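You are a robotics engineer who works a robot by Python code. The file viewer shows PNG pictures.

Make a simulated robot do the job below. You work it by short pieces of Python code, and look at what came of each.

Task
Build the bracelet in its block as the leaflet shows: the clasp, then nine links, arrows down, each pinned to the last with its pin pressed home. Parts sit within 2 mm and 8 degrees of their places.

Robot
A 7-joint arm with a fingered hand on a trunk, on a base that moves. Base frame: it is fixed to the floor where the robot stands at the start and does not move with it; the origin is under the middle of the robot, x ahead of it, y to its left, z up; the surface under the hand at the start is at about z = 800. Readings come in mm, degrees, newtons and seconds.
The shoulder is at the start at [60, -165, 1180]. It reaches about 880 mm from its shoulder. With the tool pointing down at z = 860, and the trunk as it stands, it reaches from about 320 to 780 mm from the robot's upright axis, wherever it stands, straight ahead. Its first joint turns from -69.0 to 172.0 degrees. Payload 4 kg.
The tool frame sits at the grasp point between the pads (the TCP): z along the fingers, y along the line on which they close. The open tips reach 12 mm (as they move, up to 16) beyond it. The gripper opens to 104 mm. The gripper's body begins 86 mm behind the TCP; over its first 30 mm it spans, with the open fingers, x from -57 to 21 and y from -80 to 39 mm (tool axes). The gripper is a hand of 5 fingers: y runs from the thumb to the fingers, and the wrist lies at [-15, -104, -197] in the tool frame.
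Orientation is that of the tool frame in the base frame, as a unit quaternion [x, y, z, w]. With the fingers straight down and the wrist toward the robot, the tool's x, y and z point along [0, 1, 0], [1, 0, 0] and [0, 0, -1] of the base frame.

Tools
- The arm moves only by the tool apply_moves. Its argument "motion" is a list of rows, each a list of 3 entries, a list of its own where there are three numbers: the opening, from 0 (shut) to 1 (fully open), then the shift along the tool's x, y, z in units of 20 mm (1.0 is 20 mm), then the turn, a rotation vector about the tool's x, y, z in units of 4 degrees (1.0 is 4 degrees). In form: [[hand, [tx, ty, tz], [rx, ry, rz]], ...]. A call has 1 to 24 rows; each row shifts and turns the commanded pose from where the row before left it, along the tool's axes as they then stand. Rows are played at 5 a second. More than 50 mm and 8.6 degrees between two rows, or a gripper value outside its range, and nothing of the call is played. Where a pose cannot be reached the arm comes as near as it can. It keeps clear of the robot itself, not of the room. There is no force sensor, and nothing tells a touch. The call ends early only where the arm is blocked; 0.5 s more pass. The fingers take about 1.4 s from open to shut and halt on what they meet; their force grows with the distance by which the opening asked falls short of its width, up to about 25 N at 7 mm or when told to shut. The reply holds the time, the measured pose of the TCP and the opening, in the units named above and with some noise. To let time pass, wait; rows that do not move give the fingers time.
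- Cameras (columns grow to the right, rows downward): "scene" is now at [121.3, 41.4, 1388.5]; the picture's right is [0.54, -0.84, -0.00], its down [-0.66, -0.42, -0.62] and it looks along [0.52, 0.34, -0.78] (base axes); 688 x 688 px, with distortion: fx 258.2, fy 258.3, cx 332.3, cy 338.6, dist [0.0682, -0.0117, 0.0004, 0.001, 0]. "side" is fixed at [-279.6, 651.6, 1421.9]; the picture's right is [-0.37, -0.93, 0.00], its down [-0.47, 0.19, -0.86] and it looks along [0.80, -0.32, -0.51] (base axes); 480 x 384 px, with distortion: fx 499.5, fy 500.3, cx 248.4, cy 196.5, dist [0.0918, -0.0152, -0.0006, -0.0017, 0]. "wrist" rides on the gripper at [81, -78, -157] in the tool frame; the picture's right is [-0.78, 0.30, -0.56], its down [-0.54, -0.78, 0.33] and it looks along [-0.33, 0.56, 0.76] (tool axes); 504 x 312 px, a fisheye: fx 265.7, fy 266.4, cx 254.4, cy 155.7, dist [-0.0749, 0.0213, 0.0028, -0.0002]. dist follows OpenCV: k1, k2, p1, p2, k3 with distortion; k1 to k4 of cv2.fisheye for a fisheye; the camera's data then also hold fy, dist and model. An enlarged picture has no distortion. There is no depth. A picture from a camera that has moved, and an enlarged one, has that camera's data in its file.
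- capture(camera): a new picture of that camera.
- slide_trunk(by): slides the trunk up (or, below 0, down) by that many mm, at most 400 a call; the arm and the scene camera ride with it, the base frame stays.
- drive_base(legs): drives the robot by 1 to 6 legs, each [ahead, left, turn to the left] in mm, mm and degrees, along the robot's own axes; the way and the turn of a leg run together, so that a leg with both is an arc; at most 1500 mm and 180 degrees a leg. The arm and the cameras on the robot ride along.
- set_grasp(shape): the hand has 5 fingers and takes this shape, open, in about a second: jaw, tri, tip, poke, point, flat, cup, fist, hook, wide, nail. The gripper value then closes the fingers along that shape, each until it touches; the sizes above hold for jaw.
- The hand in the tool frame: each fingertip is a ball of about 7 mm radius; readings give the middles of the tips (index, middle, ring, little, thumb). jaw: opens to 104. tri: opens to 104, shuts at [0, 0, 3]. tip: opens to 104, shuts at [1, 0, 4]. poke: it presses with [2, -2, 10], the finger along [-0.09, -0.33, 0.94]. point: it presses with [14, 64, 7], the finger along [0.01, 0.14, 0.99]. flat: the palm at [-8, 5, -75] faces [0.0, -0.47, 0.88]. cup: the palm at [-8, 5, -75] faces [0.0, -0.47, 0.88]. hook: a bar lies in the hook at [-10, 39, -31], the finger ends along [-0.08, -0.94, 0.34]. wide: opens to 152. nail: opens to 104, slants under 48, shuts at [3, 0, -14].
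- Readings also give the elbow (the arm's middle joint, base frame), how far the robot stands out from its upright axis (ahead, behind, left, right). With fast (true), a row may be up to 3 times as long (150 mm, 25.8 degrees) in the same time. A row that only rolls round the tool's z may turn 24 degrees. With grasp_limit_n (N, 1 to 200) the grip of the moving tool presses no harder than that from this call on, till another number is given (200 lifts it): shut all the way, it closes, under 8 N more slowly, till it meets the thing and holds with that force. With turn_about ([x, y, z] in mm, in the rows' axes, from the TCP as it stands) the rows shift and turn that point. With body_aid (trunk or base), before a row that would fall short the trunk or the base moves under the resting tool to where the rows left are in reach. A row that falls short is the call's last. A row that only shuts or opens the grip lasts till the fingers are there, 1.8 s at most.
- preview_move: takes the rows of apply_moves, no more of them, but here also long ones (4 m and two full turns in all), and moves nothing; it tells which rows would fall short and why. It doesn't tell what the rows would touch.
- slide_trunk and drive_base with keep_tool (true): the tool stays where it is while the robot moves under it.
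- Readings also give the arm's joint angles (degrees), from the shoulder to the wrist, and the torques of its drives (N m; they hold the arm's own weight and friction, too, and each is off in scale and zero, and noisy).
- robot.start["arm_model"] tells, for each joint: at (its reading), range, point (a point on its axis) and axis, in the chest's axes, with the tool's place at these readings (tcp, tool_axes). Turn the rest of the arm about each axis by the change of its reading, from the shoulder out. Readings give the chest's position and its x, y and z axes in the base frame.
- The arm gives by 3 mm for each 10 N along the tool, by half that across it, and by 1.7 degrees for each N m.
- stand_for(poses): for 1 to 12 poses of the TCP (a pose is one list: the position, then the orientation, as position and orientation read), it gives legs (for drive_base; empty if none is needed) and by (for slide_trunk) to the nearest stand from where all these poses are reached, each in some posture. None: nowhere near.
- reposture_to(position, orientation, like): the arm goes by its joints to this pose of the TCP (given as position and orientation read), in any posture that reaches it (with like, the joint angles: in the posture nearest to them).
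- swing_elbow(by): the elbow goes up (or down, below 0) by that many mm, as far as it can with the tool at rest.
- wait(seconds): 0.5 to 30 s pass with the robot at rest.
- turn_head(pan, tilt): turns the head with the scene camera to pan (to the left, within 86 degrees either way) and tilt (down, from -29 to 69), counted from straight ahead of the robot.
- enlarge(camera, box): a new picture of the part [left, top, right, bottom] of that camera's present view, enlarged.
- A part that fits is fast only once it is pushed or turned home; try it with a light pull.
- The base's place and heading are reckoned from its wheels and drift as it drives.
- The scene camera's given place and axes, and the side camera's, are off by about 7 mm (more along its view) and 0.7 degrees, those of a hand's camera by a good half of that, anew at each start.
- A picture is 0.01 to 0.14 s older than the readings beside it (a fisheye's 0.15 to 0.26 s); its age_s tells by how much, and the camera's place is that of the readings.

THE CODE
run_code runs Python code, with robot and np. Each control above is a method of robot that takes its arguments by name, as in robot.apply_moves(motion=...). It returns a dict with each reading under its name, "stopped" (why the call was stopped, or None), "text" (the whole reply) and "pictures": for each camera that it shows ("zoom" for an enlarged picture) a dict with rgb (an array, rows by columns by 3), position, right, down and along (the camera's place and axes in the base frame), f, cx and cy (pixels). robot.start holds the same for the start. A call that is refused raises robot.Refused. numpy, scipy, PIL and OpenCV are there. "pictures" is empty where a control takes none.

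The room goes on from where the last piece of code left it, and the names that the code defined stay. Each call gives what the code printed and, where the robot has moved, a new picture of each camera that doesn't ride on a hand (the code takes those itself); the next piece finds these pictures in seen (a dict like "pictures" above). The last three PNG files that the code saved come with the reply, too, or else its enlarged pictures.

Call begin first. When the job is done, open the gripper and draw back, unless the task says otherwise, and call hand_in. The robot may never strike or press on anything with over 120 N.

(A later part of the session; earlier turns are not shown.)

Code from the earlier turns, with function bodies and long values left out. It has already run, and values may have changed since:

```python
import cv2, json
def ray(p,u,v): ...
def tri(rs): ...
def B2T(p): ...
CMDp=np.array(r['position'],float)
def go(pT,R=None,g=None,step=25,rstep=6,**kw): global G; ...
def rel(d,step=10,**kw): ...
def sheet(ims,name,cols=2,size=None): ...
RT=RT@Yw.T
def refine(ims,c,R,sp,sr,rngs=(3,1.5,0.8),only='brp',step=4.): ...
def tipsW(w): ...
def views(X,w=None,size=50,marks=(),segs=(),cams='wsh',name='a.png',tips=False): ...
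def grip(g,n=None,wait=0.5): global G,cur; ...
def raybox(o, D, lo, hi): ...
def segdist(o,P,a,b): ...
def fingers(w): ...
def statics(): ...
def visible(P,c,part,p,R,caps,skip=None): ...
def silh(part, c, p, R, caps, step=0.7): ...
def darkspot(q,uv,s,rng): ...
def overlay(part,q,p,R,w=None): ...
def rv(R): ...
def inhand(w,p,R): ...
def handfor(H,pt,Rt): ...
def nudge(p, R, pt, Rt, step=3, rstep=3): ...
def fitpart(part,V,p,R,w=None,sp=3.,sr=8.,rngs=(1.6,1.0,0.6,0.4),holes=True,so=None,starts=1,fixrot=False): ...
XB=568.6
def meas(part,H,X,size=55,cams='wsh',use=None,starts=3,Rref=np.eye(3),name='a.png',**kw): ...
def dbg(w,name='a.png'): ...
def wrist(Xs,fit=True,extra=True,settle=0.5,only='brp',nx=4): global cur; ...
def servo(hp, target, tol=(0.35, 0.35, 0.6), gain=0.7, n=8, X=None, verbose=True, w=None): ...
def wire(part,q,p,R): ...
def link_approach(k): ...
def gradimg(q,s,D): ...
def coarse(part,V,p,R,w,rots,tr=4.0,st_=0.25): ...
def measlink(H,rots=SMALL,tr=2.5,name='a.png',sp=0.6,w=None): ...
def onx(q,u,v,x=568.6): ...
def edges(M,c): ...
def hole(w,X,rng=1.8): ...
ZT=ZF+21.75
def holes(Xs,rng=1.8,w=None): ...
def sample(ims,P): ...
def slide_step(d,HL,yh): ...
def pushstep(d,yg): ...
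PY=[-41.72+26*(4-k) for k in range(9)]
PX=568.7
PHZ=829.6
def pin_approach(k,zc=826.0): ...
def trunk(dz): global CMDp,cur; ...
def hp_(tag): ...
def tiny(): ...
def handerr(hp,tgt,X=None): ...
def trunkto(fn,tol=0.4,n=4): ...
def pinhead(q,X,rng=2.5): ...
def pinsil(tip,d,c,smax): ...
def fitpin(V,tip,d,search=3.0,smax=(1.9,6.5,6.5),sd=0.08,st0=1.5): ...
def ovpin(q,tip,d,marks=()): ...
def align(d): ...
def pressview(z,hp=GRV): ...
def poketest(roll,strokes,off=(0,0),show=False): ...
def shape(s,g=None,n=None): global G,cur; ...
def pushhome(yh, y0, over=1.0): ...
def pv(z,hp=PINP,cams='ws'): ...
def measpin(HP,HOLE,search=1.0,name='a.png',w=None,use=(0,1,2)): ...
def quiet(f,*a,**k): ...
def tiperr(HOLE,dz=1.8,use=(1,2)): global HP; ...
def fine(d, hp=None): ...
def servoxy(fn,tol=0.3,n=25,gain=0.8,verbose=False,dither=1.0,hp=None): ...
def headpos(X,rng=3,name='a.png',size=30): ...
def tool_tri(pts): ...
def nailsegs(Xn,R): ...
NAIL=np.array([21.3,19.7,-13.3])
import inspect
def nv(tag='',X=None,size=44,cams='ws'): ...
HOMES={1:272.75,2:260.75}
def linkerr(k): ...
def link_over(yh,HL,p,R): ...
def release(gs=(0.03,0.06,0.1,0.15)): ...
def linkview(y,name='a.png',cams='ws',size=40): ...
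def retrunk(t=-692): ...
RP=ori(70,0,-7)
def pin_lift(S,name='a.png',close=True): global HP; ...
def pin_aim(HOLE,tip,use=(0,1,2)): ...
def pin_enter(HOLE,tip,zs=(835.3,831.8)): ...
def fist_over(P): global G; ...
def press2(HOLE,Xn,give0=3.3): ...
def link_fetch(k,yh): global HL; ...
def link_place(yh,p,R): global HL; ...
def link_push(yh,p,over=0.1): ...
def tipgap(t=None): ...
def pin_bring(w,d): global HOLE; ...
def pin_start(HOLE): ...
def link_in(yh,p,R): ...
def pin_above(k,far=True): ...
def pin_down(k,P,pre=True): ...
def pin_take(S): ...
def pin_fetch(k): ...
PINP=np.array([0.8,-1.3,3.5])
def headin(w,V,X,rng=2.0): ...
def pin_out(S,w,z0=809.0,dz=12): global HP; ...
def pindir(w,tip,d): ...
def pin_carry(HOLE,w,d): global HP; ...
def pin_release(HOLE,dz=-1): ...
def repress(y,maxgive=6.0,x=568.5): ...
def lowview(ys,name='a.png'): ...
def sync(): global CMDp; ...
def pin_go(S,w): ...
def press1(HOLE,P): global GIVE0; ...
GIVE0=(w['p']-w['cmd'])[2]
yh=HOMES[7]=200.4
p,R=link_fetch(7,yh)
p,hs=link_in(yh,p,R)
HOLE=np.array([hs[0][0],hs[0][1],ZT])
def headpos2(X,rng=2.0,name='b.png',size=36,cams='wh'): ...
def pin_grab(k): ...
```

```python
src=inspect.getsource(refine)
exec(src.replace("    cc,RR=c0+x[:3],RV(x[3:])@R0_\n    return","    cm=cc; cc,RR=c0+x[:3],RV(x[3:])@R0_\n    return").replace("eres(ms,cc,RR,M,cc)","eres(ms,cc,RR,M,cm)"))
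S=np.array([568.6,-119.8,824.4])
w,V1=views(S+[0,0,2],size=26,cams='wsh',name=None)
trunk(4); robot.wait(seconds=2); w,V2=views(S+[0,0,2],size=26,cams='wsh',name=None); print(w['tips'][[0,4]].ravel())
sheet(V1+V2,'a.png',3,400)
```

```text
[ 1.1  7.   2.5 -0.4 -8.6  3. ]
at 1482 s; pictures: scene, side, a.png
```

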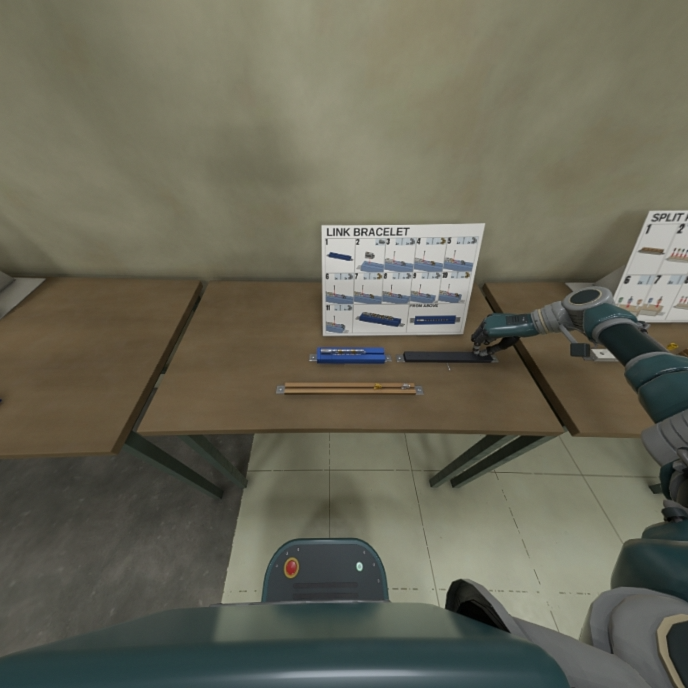

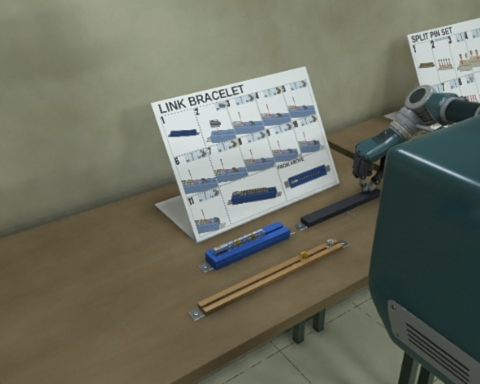

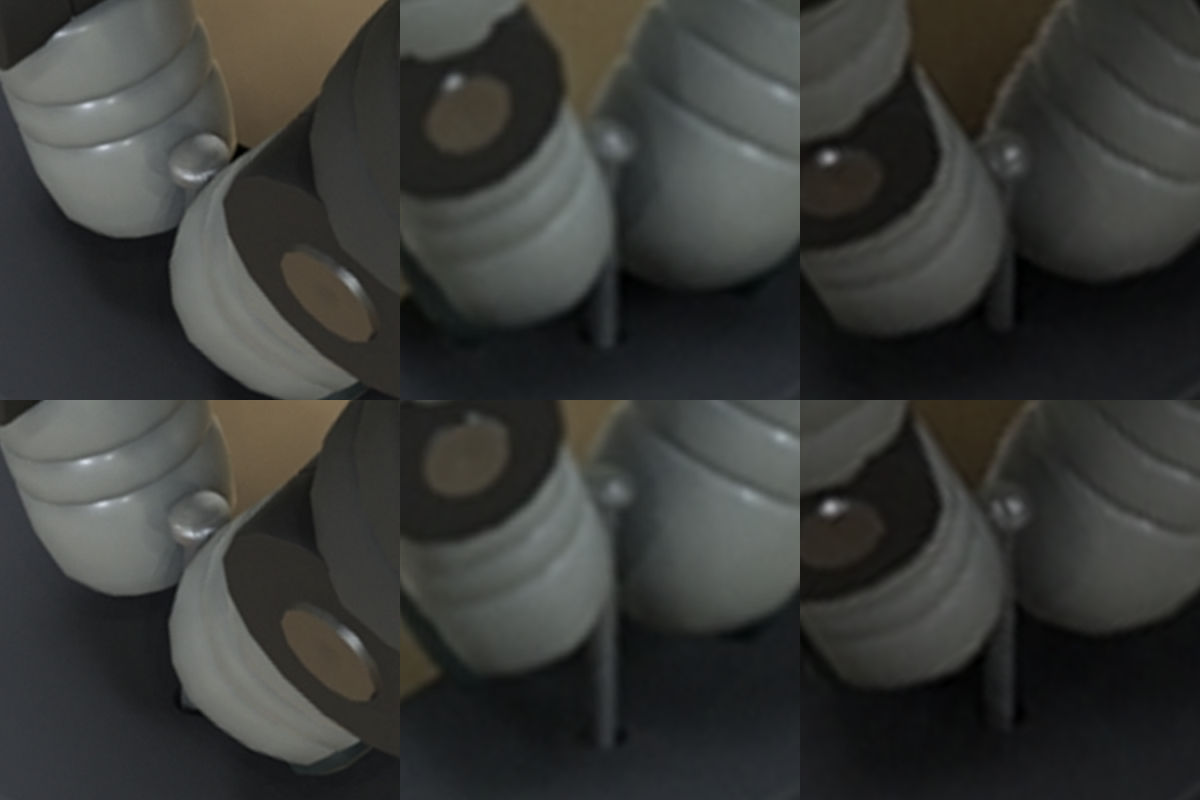

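```python
w,tip=pin_go(S,w)
```

```text
pred [ 568.49 -119.52  824.54] tip [ 568.95 -117.8   824.5 ] [-2.76 -0.6 ] [9.3, 20.8, 28.5] HP (array([ 1.63, -1.45, 18.44]), array([ 0.04,  0.1 , -0.99])) [ 1.1  7.   2.5  0.8 -7.   3.4]
head [ 570.43 -117.99  844.  ] [0.81 1.18 0.82] [0.45, 0.37, 0.37] L 19.6 dir [ 4.35 -0.56]
pred [568.37 201.93 845.69] fit [567.   201.42 845.8 ] [-0.84 -0.76] [15.2, 22.8, 28.5] hole [569.01 200.66 837.35] cam 239 0.27
(array([ 2.76, -2.38, 18.28]), array([ 0.05,  0.09, -0.99])) [ 1.4  6.1  4.2  0.3 -9.3  2.8]
  servoxy 5 [-0.04, 0.21]
tip [569.02 200.46 839.53] [2.17 0.95] hole [568.94 200.83 837.35] HP [ 2.91 -2.57 17.92] [ 1.4  6.1  4.2  0.3 -9.3  2.8]
at 1498 s; pictures: scene, side, b.png, a.png
```

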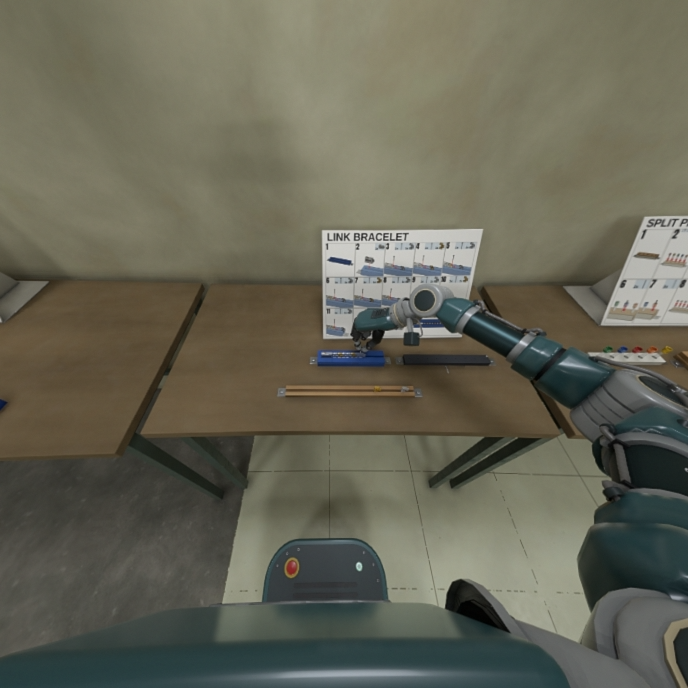

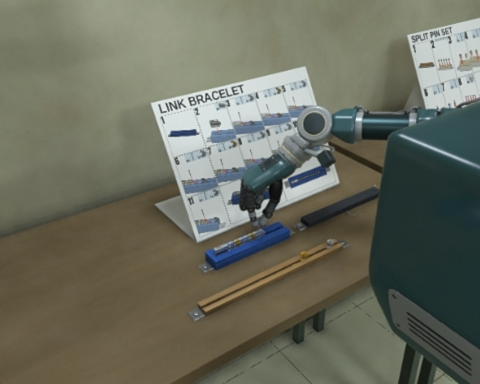

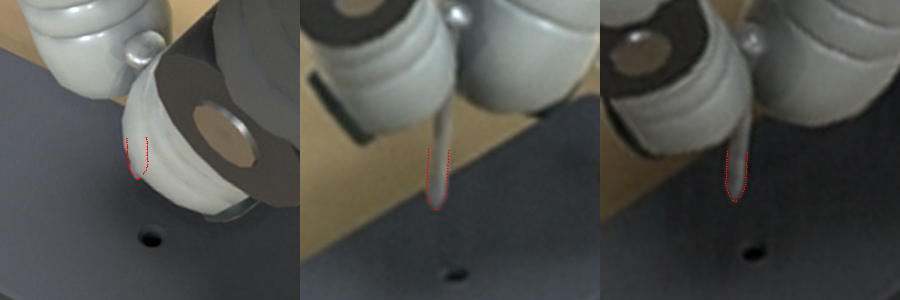

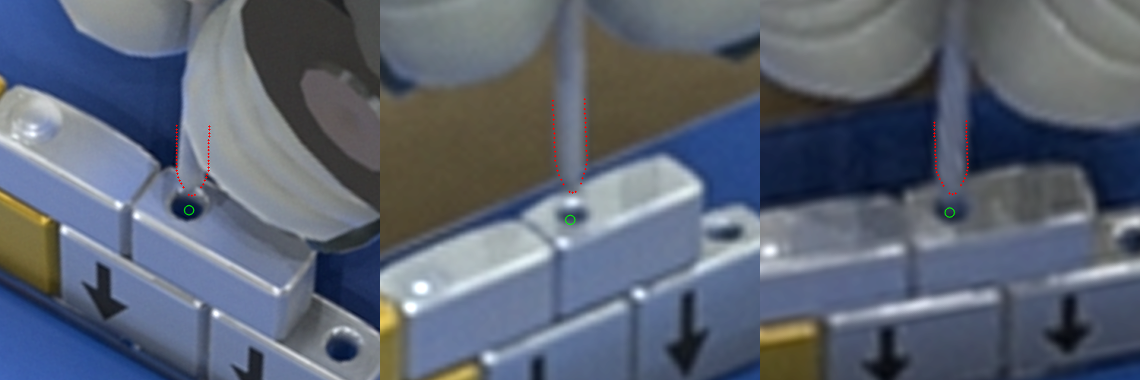

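```python
w,t=pin_enter(HOLE,tip)
```

```text
[569.16 200.43 835.68] [-1.79  1.68  2.93] [ 1.4  6.1  4.2  0.3 -9.3  2.8]
[569.14 200.66 831.88] [-1.79  1.92  3.  ] [ 1.4  6.1  4.2  0.1 -8.5  2.2]
at 1501 s; pictures: scene, side, a.png
```

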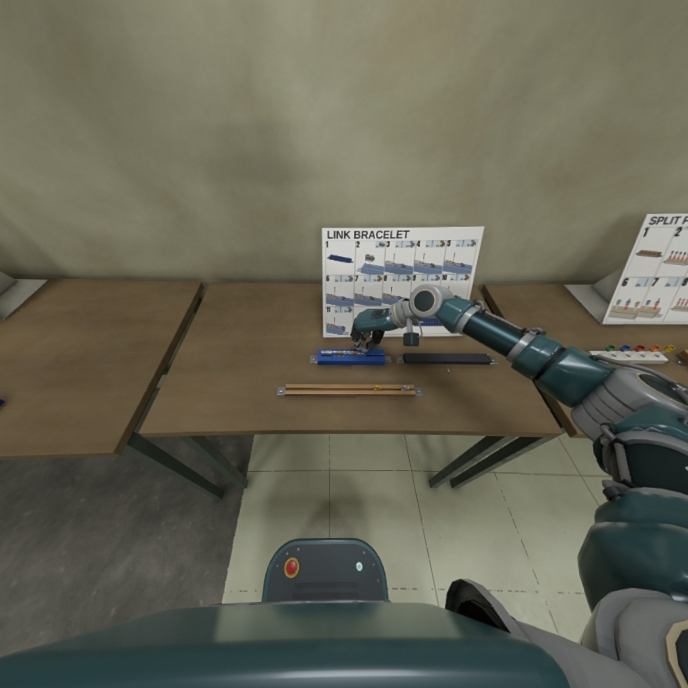

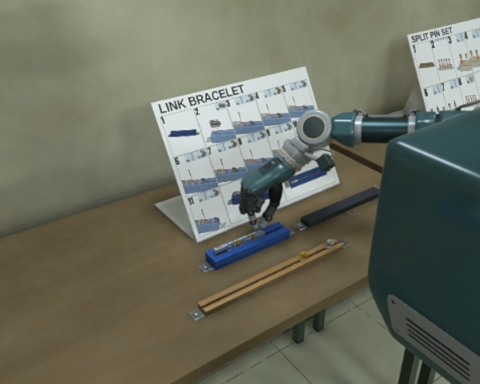

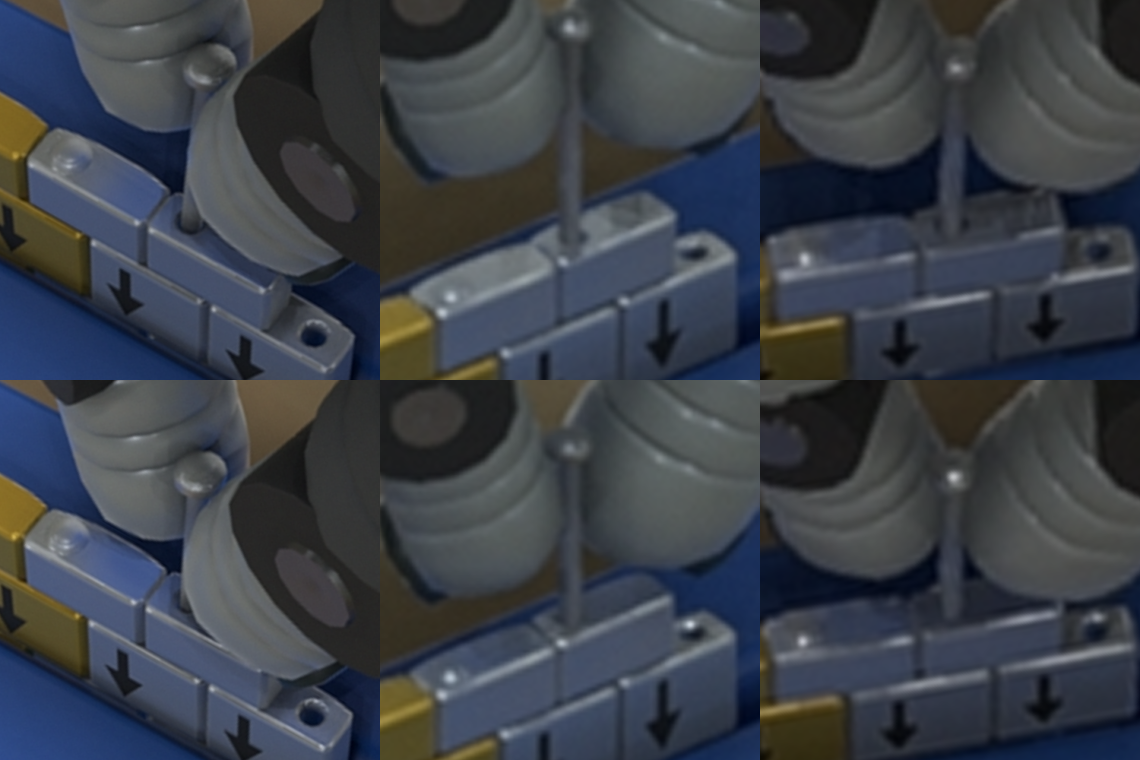

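```python
def press0(HOLE,P):
    global GIVE0
    P2,w,V=headpos(P,rng=1.0,name=None)
    if np.linalg.norm(P2-P)<0.5: P=(P+P2)/2
    Xn=w['p']+w['R']@NAIL; rel([P[0]-Xn[0],P[1]-Xn[1],P[2]+9-Xn[2]],step=3)
    e,w=servoxy(handerr(NAIL,P+[0.1,-0.1,9],P+[0,0,-5]),0.45,10,hp=NAIL); Xn=w['p']+w['R']@NAIL; GIVE0=(w['p']-w['cmd'])[2]; print('give0',GIVE0)
    Xv=np.array([XB,HOLE[1],842.])
    trunk(P[2]+2.5-Xn[2]); w,V0,Xn=nv('near',X=Xv,size=38)
    trunk(P[2]+0.2-Xn[2]); w,V1,Xn=nv('touch',X=Xv,size=38)
    sh=HOLE[:2]-P[:2]+[-1.0,-0.8]; print('shift',sh)
    rel([sh[0],sh[1],0],step=1); trunk(-2); w,V2,Xn=nv('shift',X=Xv,size=38)
    sheet([V0[0],V1[0],V2[0],V0[1],V1[1],V2[1]],'a.png',3,420); return Xn
def pin_start(HOLE):
    P,w,V=pin_release(HOLE,-0.5)
    if np.hypot(*(P-HOLE)[:2])>2.2 or not 849<P[2]<855: raise RuntimeError('pin head off')
    fist_over(P); return press0(HOLE,P)
Xn=pin_start(HOLE)
```

```text
head [569.65 200.5  853.87] [0.14 0.15 0.07] [0.78, 0.62, 0.78]
head [569.44 200.57 854.2 ] [0.08 0.06 0.12] [0.38, 0.38, 0.49]
  servoxy 7 [0.18, 0.41]
give0 4.465904197269538
near nail [569.64 200.01 857.03] h-c [-0.24  0.44  4.98] thumb [ 19.7  17.2 -19.4] tq [12.53, 4.02, 7.53, 2.36]
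touch nail [569.74 200.33 854.07] h-c [-0.13  0.76  4.8 ] thumb [ 19.5  17.8 -19.9] tq [12.54, 3.83, 7.49, 2.38]
shift [-1.57 -0.67]
shift nail [568.12 199.79 852.98] h-c [-0.17  0.9   5.68] thumb [ 19.5  17.8 -19.9] tq [12.3, 4.35, 7.16, 2.12]
at 1524 s; pictures: scene, side, a.png
```

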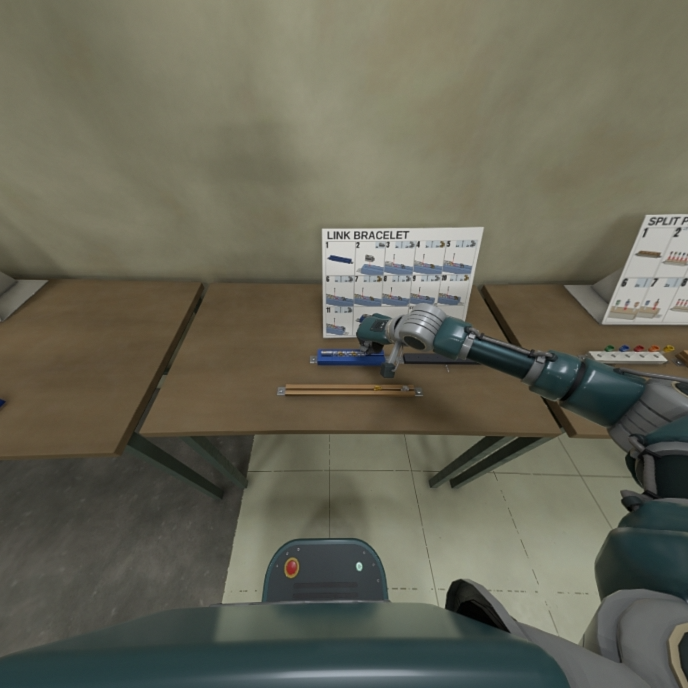

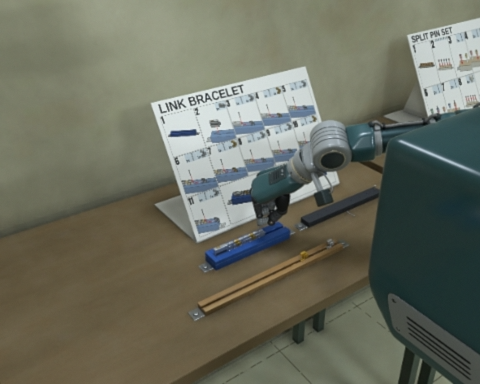

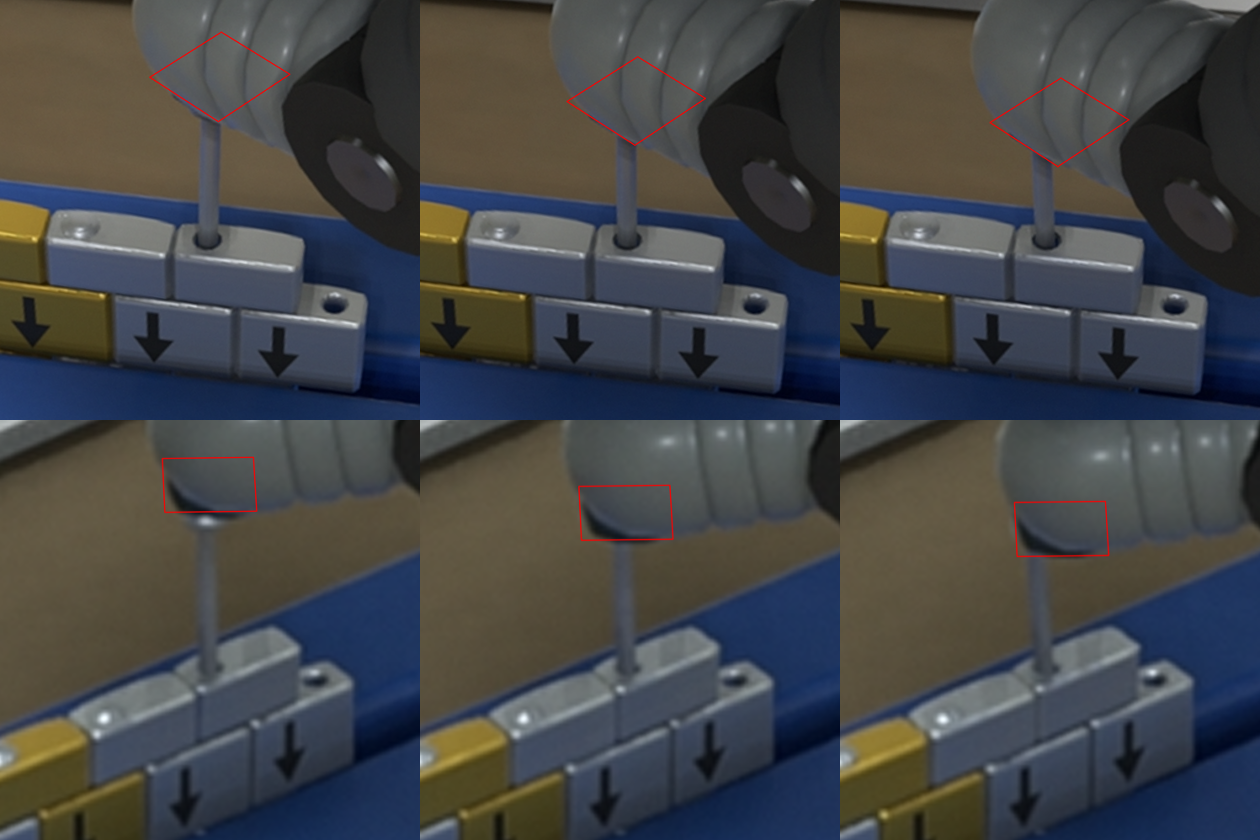

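```python
trunk(14)
P,w,V=headpos([569.3,201.2,853.0],rng=1.8,name='a.png')
```

```text
head [569.5  201.53 853.5 ] [0.13 0.03 0.15] [0.36, 0.42, 0.39]
at 1525 s; pictures: scene, side, a.png
```

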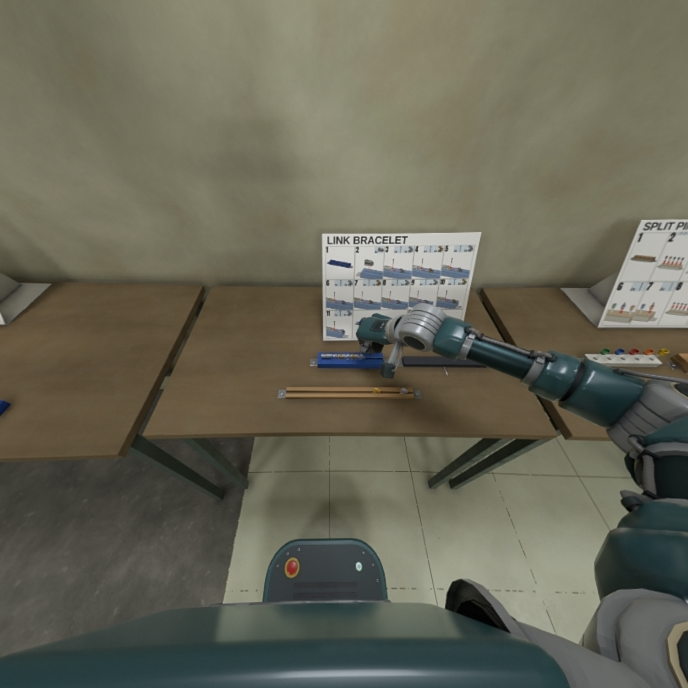

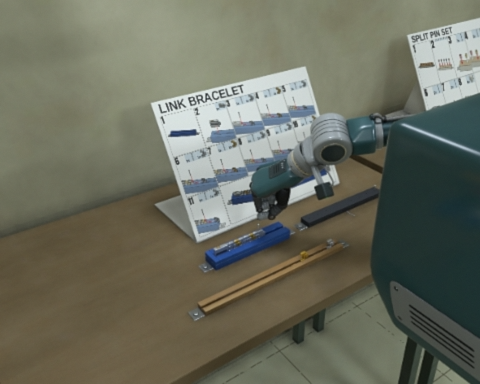

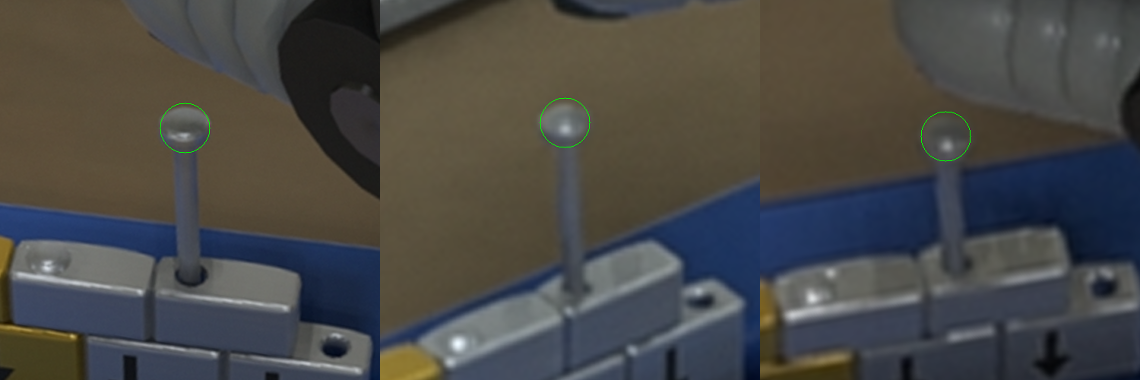

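```python
def press0(HOLE,P,meas=True):
    global GIVE0
    if meas:
        P2,w,V=headpos(P,rng=1.0,name=None)
        if np.linalg.norm(P2-P)<0.5: P=(P+P2)/2
    else: w=wrist([P])
    Xn=w['p']+w['R']@NAIL; rel([P[0]-Xn[0],P[1]-Xn[1],P[2]+9-Xn[2]],step=3)
    e,w=servoxy(handerr(NAIL,P+[0.2,0.3,9],P+[0,0,-5]),0.45,10,hp=NAIL); Xn=w['p']+w['R']@NAIL; GIVE0=(w['p']-w['cmd'])[2]; print('give0',GIVE0)
    Xv=np.array([XB,HOLE[1],842.])
    trunk(P[2]-1.8-Xn[2]); w,V0,Xn=nv('touch',X=Xv,size=38)
    sh=HOLE[:2]-P[:2]+[-0.8,-0.8]; print('shift',sh)
    rel([sh[0],sh[1],0],step=1); w,V1,Xn=nv('shift',X=Xv,size=38)
    trunk(-3); w,V2,Xn=nv('3',X=Xv,size=38)
    sheet([V0[0],V1[0],V2[0],V0[1],V1[1],V2[1]],'a.png',3,420); return Xn
Xn=press0(HOLE,P,False)
```

```text
servoxy 1 [0.14, 0.08]
give0 5.8380257920304075
touch nail [569.84 201.94 852.31] h-c [-0.14  1.08  6.63] thumb [ 17.8  18.3 -20.4] tq [11.86, 4.74, 6.65, 2.19]
shift [-1.32 -1.67]
shift nail [568.05 200.38 851.71] h-c [-0.62  1.18  6.02] thumb [ 19.5  17.6 -20.2] tq [11.73, 4.0, 6.57, 2.08]
3 nail [567.89 200.39 848.75] h-c [-0.79  1.19  6.07] thumb [ 19.3  17.9 -19.8] tq [11.84, 3.96, 6.61, 2.02]
at 1530 s; pictures: scene, side, a.png
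```

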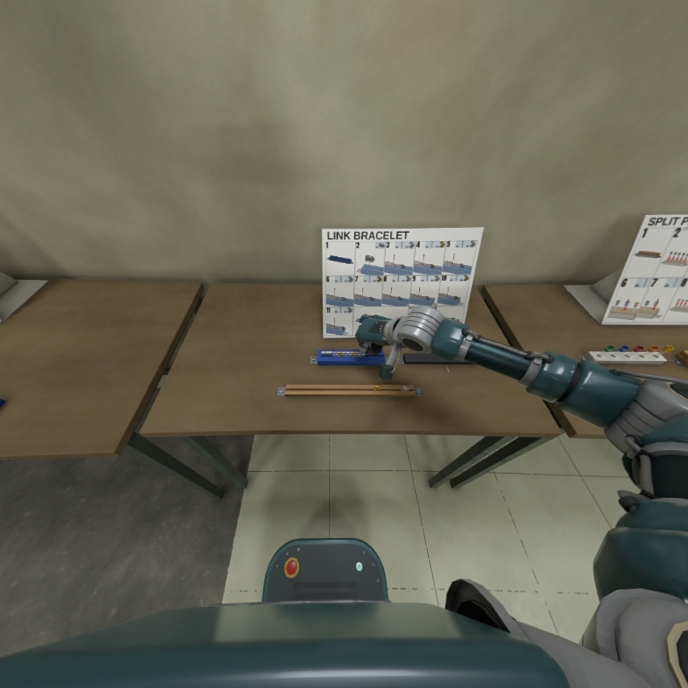

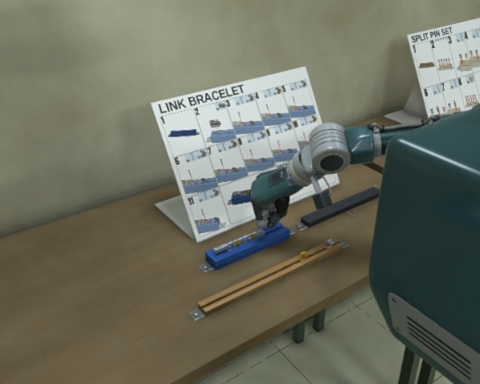

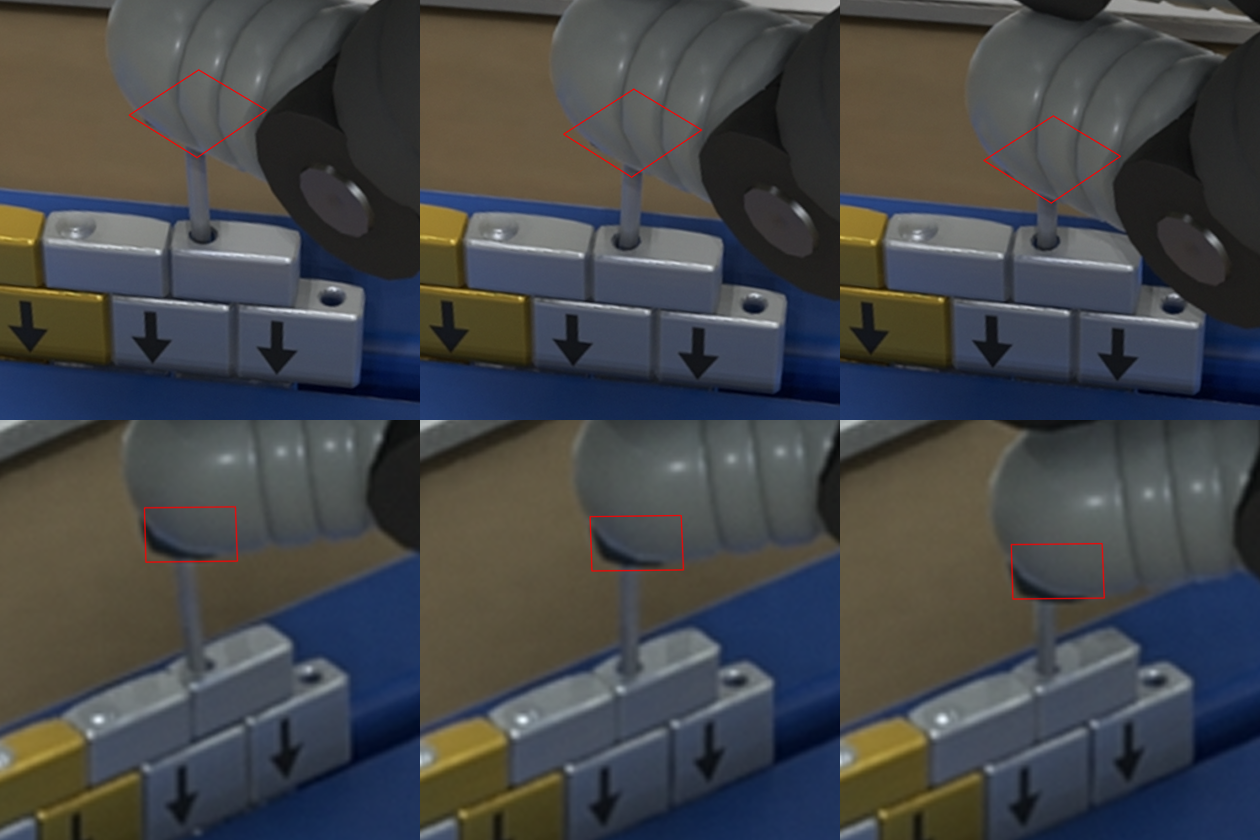

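```python
w=press2(HOLE,Xn,GIVE0)
```

```text
nail [568.09 200.82 845.16] give 0.6 [ 18.8  17.4 -19.7] 11.39
nail [568.25 200.98 842.72] give 2.0 [ 19.8  18.4 -21.3] 10.23
nail [567.73 201.57 839.96] give 3.2 [ 19.6  17.6 -19.5] 10.1
nail [567.35 201.33 837.37] give 4.5 [ 19.1  18.1 -21.4] 9.22
nail [567.63 201.09 836.57] give 7.5 [ 18.6  18.9 -20.6] 6.85
mid hole [568.7  188.34 831.3 ]
at 1538 s; pictures: scene, side, a.png
```

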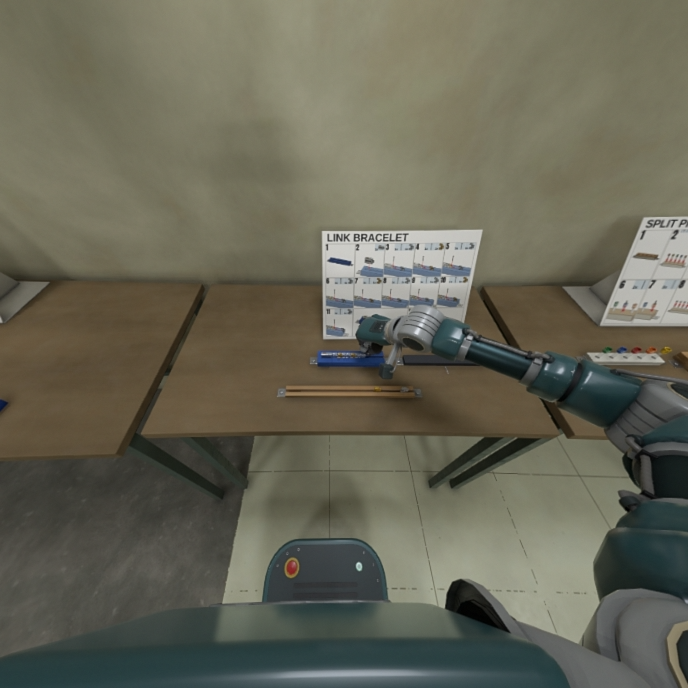

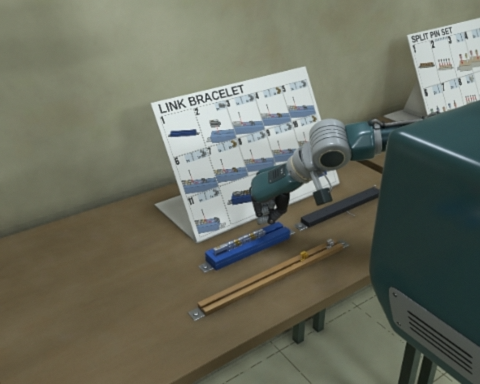

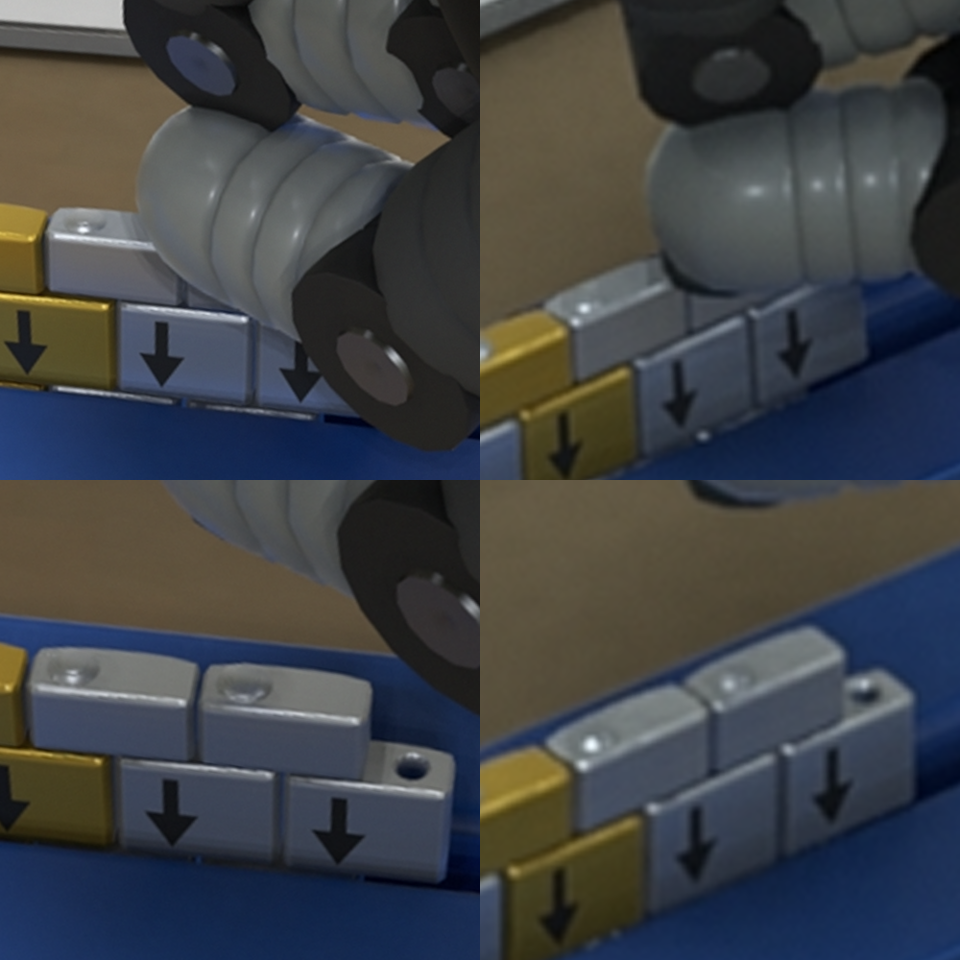

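```python
yh=HOMES[8]=188.5
sync(); p,R=link_fetch(6,yh)
```

```text
sync [0.04 0.87 5.4 ] 246
e [ 0.91 -0.99 -8.28] [468.47 169.01 806.8 ] 266
e [ 0.36  0.9  -0.41] [468.44 169.39 806.8 ] 253
e [-0.41 -0.34 -1.18] [468.65 169.18 806.8 ] 252
e [ 0.52 -0.03  0.9 ] [468.44 169.4  806.8 ] 253
e [-0.17 -0.28 -0.08] [468.44 169.4  806.8 ] 253
link [567.88 173.12 840.53] [-0.01  0.28  0.55] inl 84 [52, 67] pinch [-0.41 -7.05 16.58] rot in hand [ 4.29 -1.37 -3.78] cam 219 0.2
[ 1.   6.8  4.9  0.4 -9.3  2.6]
at 1562 s; pictures: scene, side, a.png
```

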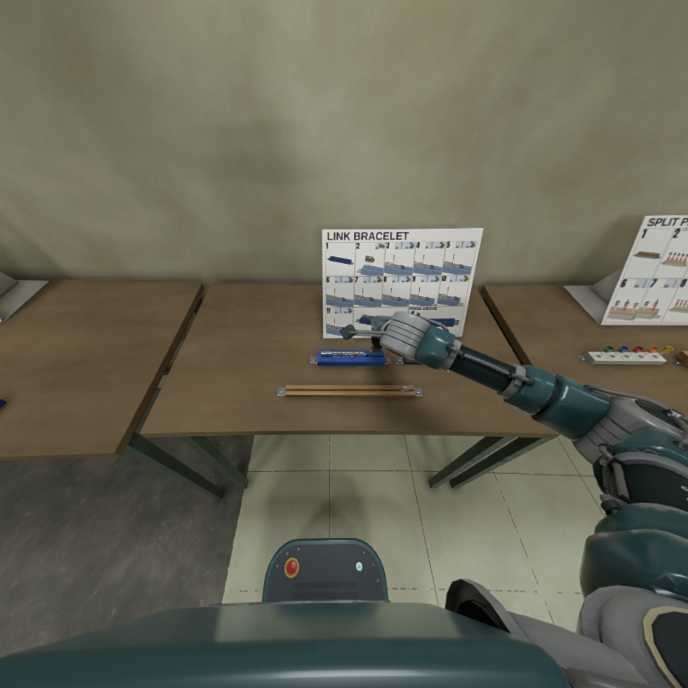

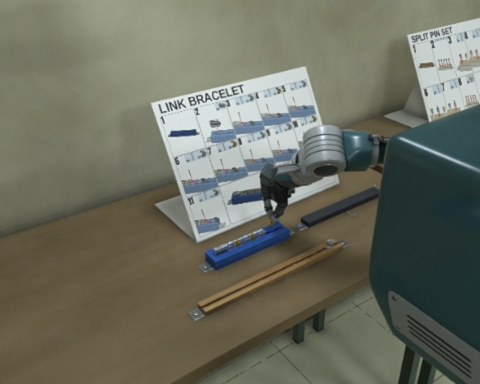

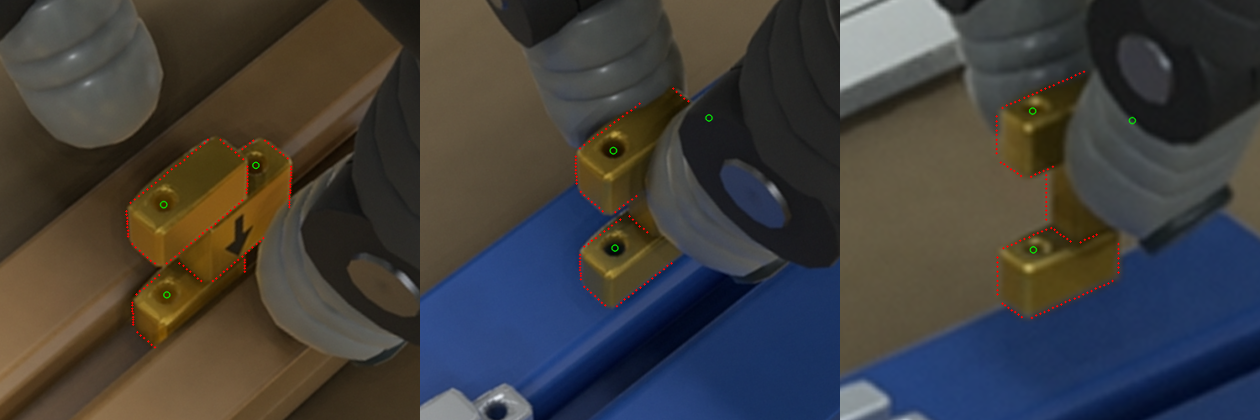

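```python
sync(); p,hs=link_in(yh,p,R)
```

```text
sync [-1.38 -0.46  1.31] 213
link [568.87 179.78 826.43] [ 0.09  0.36 -2.01] inl 92 [53, 73] pinch [ 0.15 -7.2  16.14] rot in hand [ 4.28 -1.46 -1.72] cam 234 0.19
[568.64 179.97 819.52] [0.36 1.32 1.5 ]
link [568.29 180.27 816.06] [0.27 0.47 0.76] 75 [36, 75] top hole [568.45 180.27 837.81]
pushed to [568.29 168.1  832.43] mid hole [568.41 178.12 831.3 ] [ 2.1  0.9  2.1 -0.9 -6.8  3.3]
link [567.94 190.33 816.18] [0.03 0.63 1.35] 101 [62, 57] top hole [568.18 190.32 837.93]
[array([568.41, 190.16, 837.35]), array([568.45, 178.37, 831.3 ])]
at 1585 s; pictures: scene, side, b.png, a.png
```

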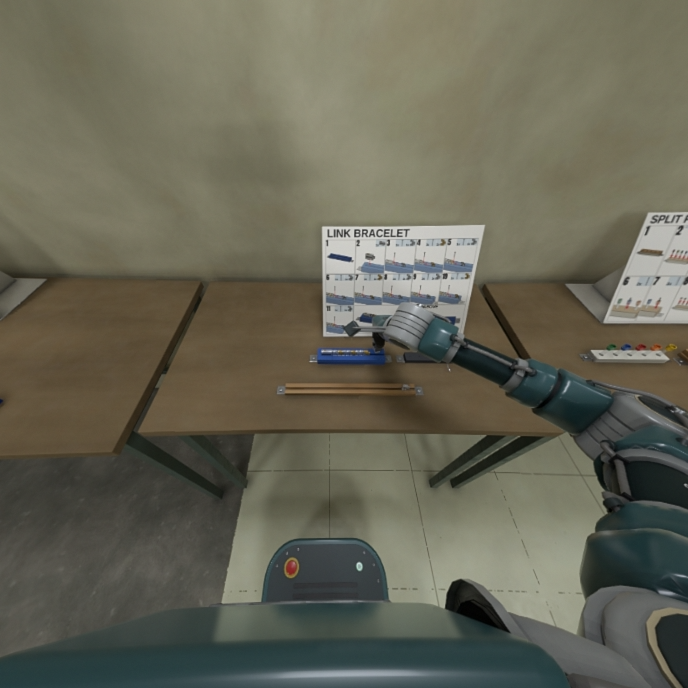

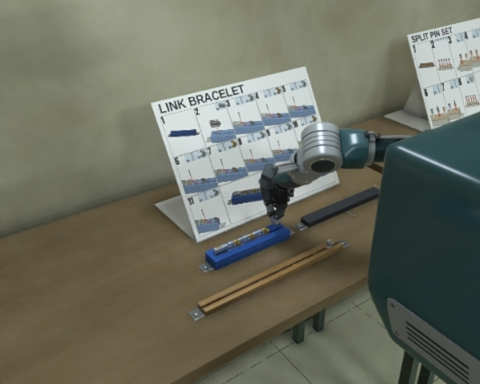

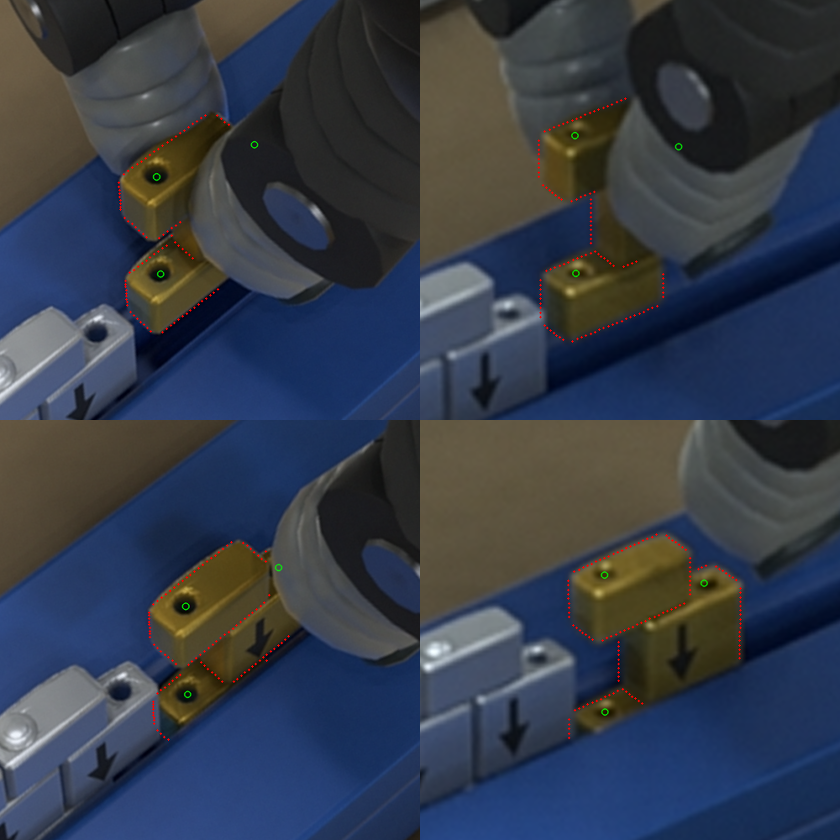

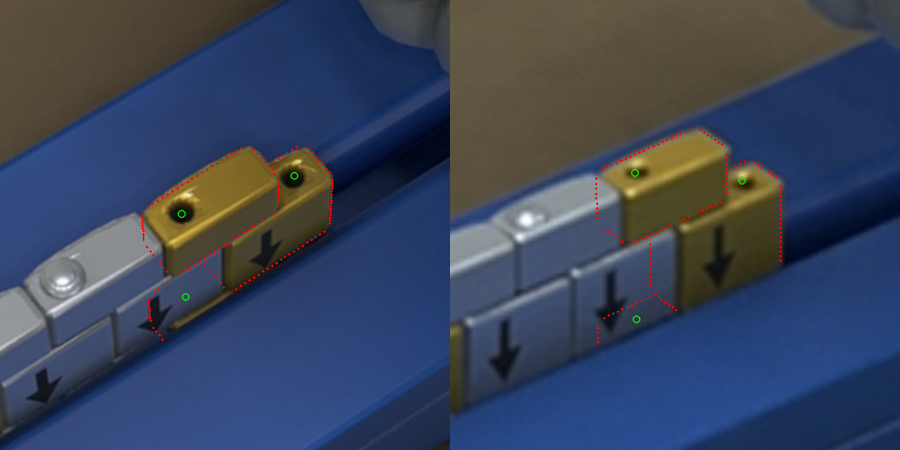

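```python
HOLE=np.array([hs[0][0],hs[0][1],ZT])
S,w=pin_grab(8)
```

```text
head [ 568.54 -145.78  829.54] [0.01 0.01] [0.89, 0.82] 386
  servoxy 2 [0.52, 0.19]
  servoxy 2 [0.03, 0.26]
e [ 0.55 -0.03 -0.36]
gap 17.1058469536004
[ 1.1  6.5  3.7  0.6 -9.1  2.8]
at 1607 s; pictures: scene, side, b.png, a.png
```

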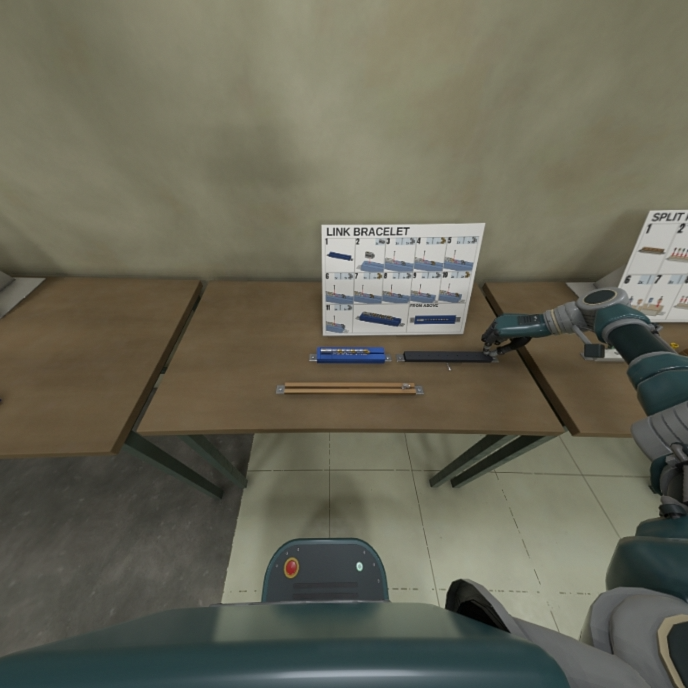

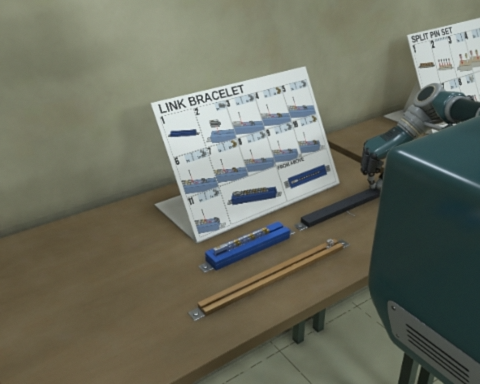

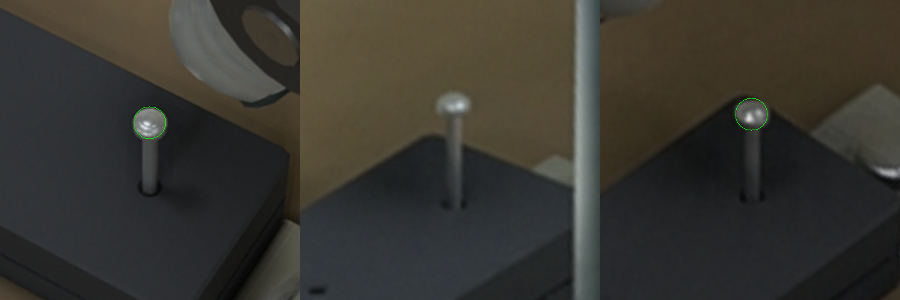

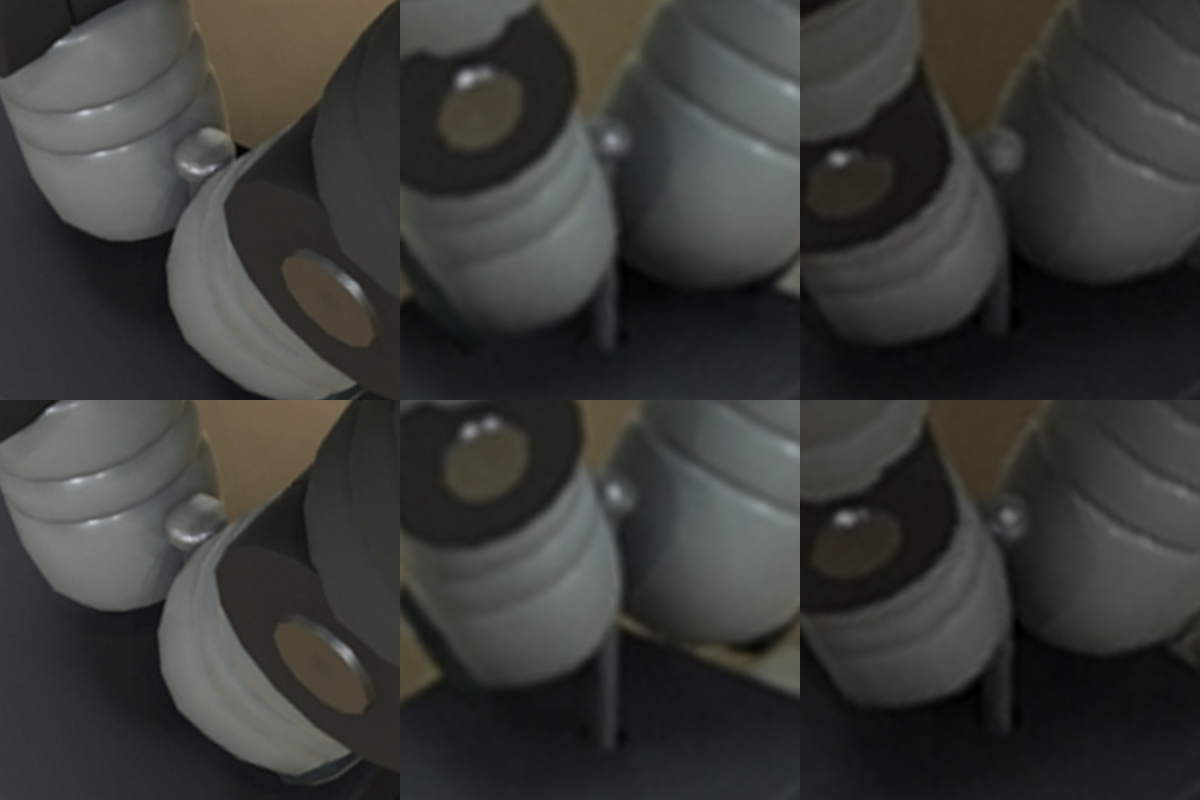

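```python
w,tip=pin_go(S,w)
```

```text
pred [ 568.76 -145.75  824.97] tip [ 568.71 -143.94  825.39] [ 0.14 -2.67] [7.4, 16.3, 26.6] HP (array([ 1.03, -1.56, 17.86]), array([-0.02,  0.09, -1.  ])) [ 0.9  7.4  3.5  0.9 -8.6  3.2]
head [ 570.75 -144.43  843.65] [0.38 1.05 0.98] [0.44, 0.42, 0.47] L 18.4 dir [ 6.36 -1.52]
pred [570.14 192.07 844.1 ] fit [569.88 192.18 844.  ] [ 0.72 -1.42] [9.8, 22.3, 26.9] hole [568.45 190.14 837.35] cam 258 0.25
(array([ 1.31, -1.56, 17.95]), array([-0.04,  0.07, -1.  ])) [ 0.9  7.4  3.5  0.3 -7.5  3.1]
  servoxy 2 [-0.13, 0.28]
tip [568.56 189.86 839.83] [ 1.99 -3.89] hole [568.63 190.15 837.35] HP [ 1.13 -1.34 18.45] [ 0.9  7.4  3.5  0.3 -7.5  3.1]
at 1620 s; pictures: scene, side, b.png, a.png
```

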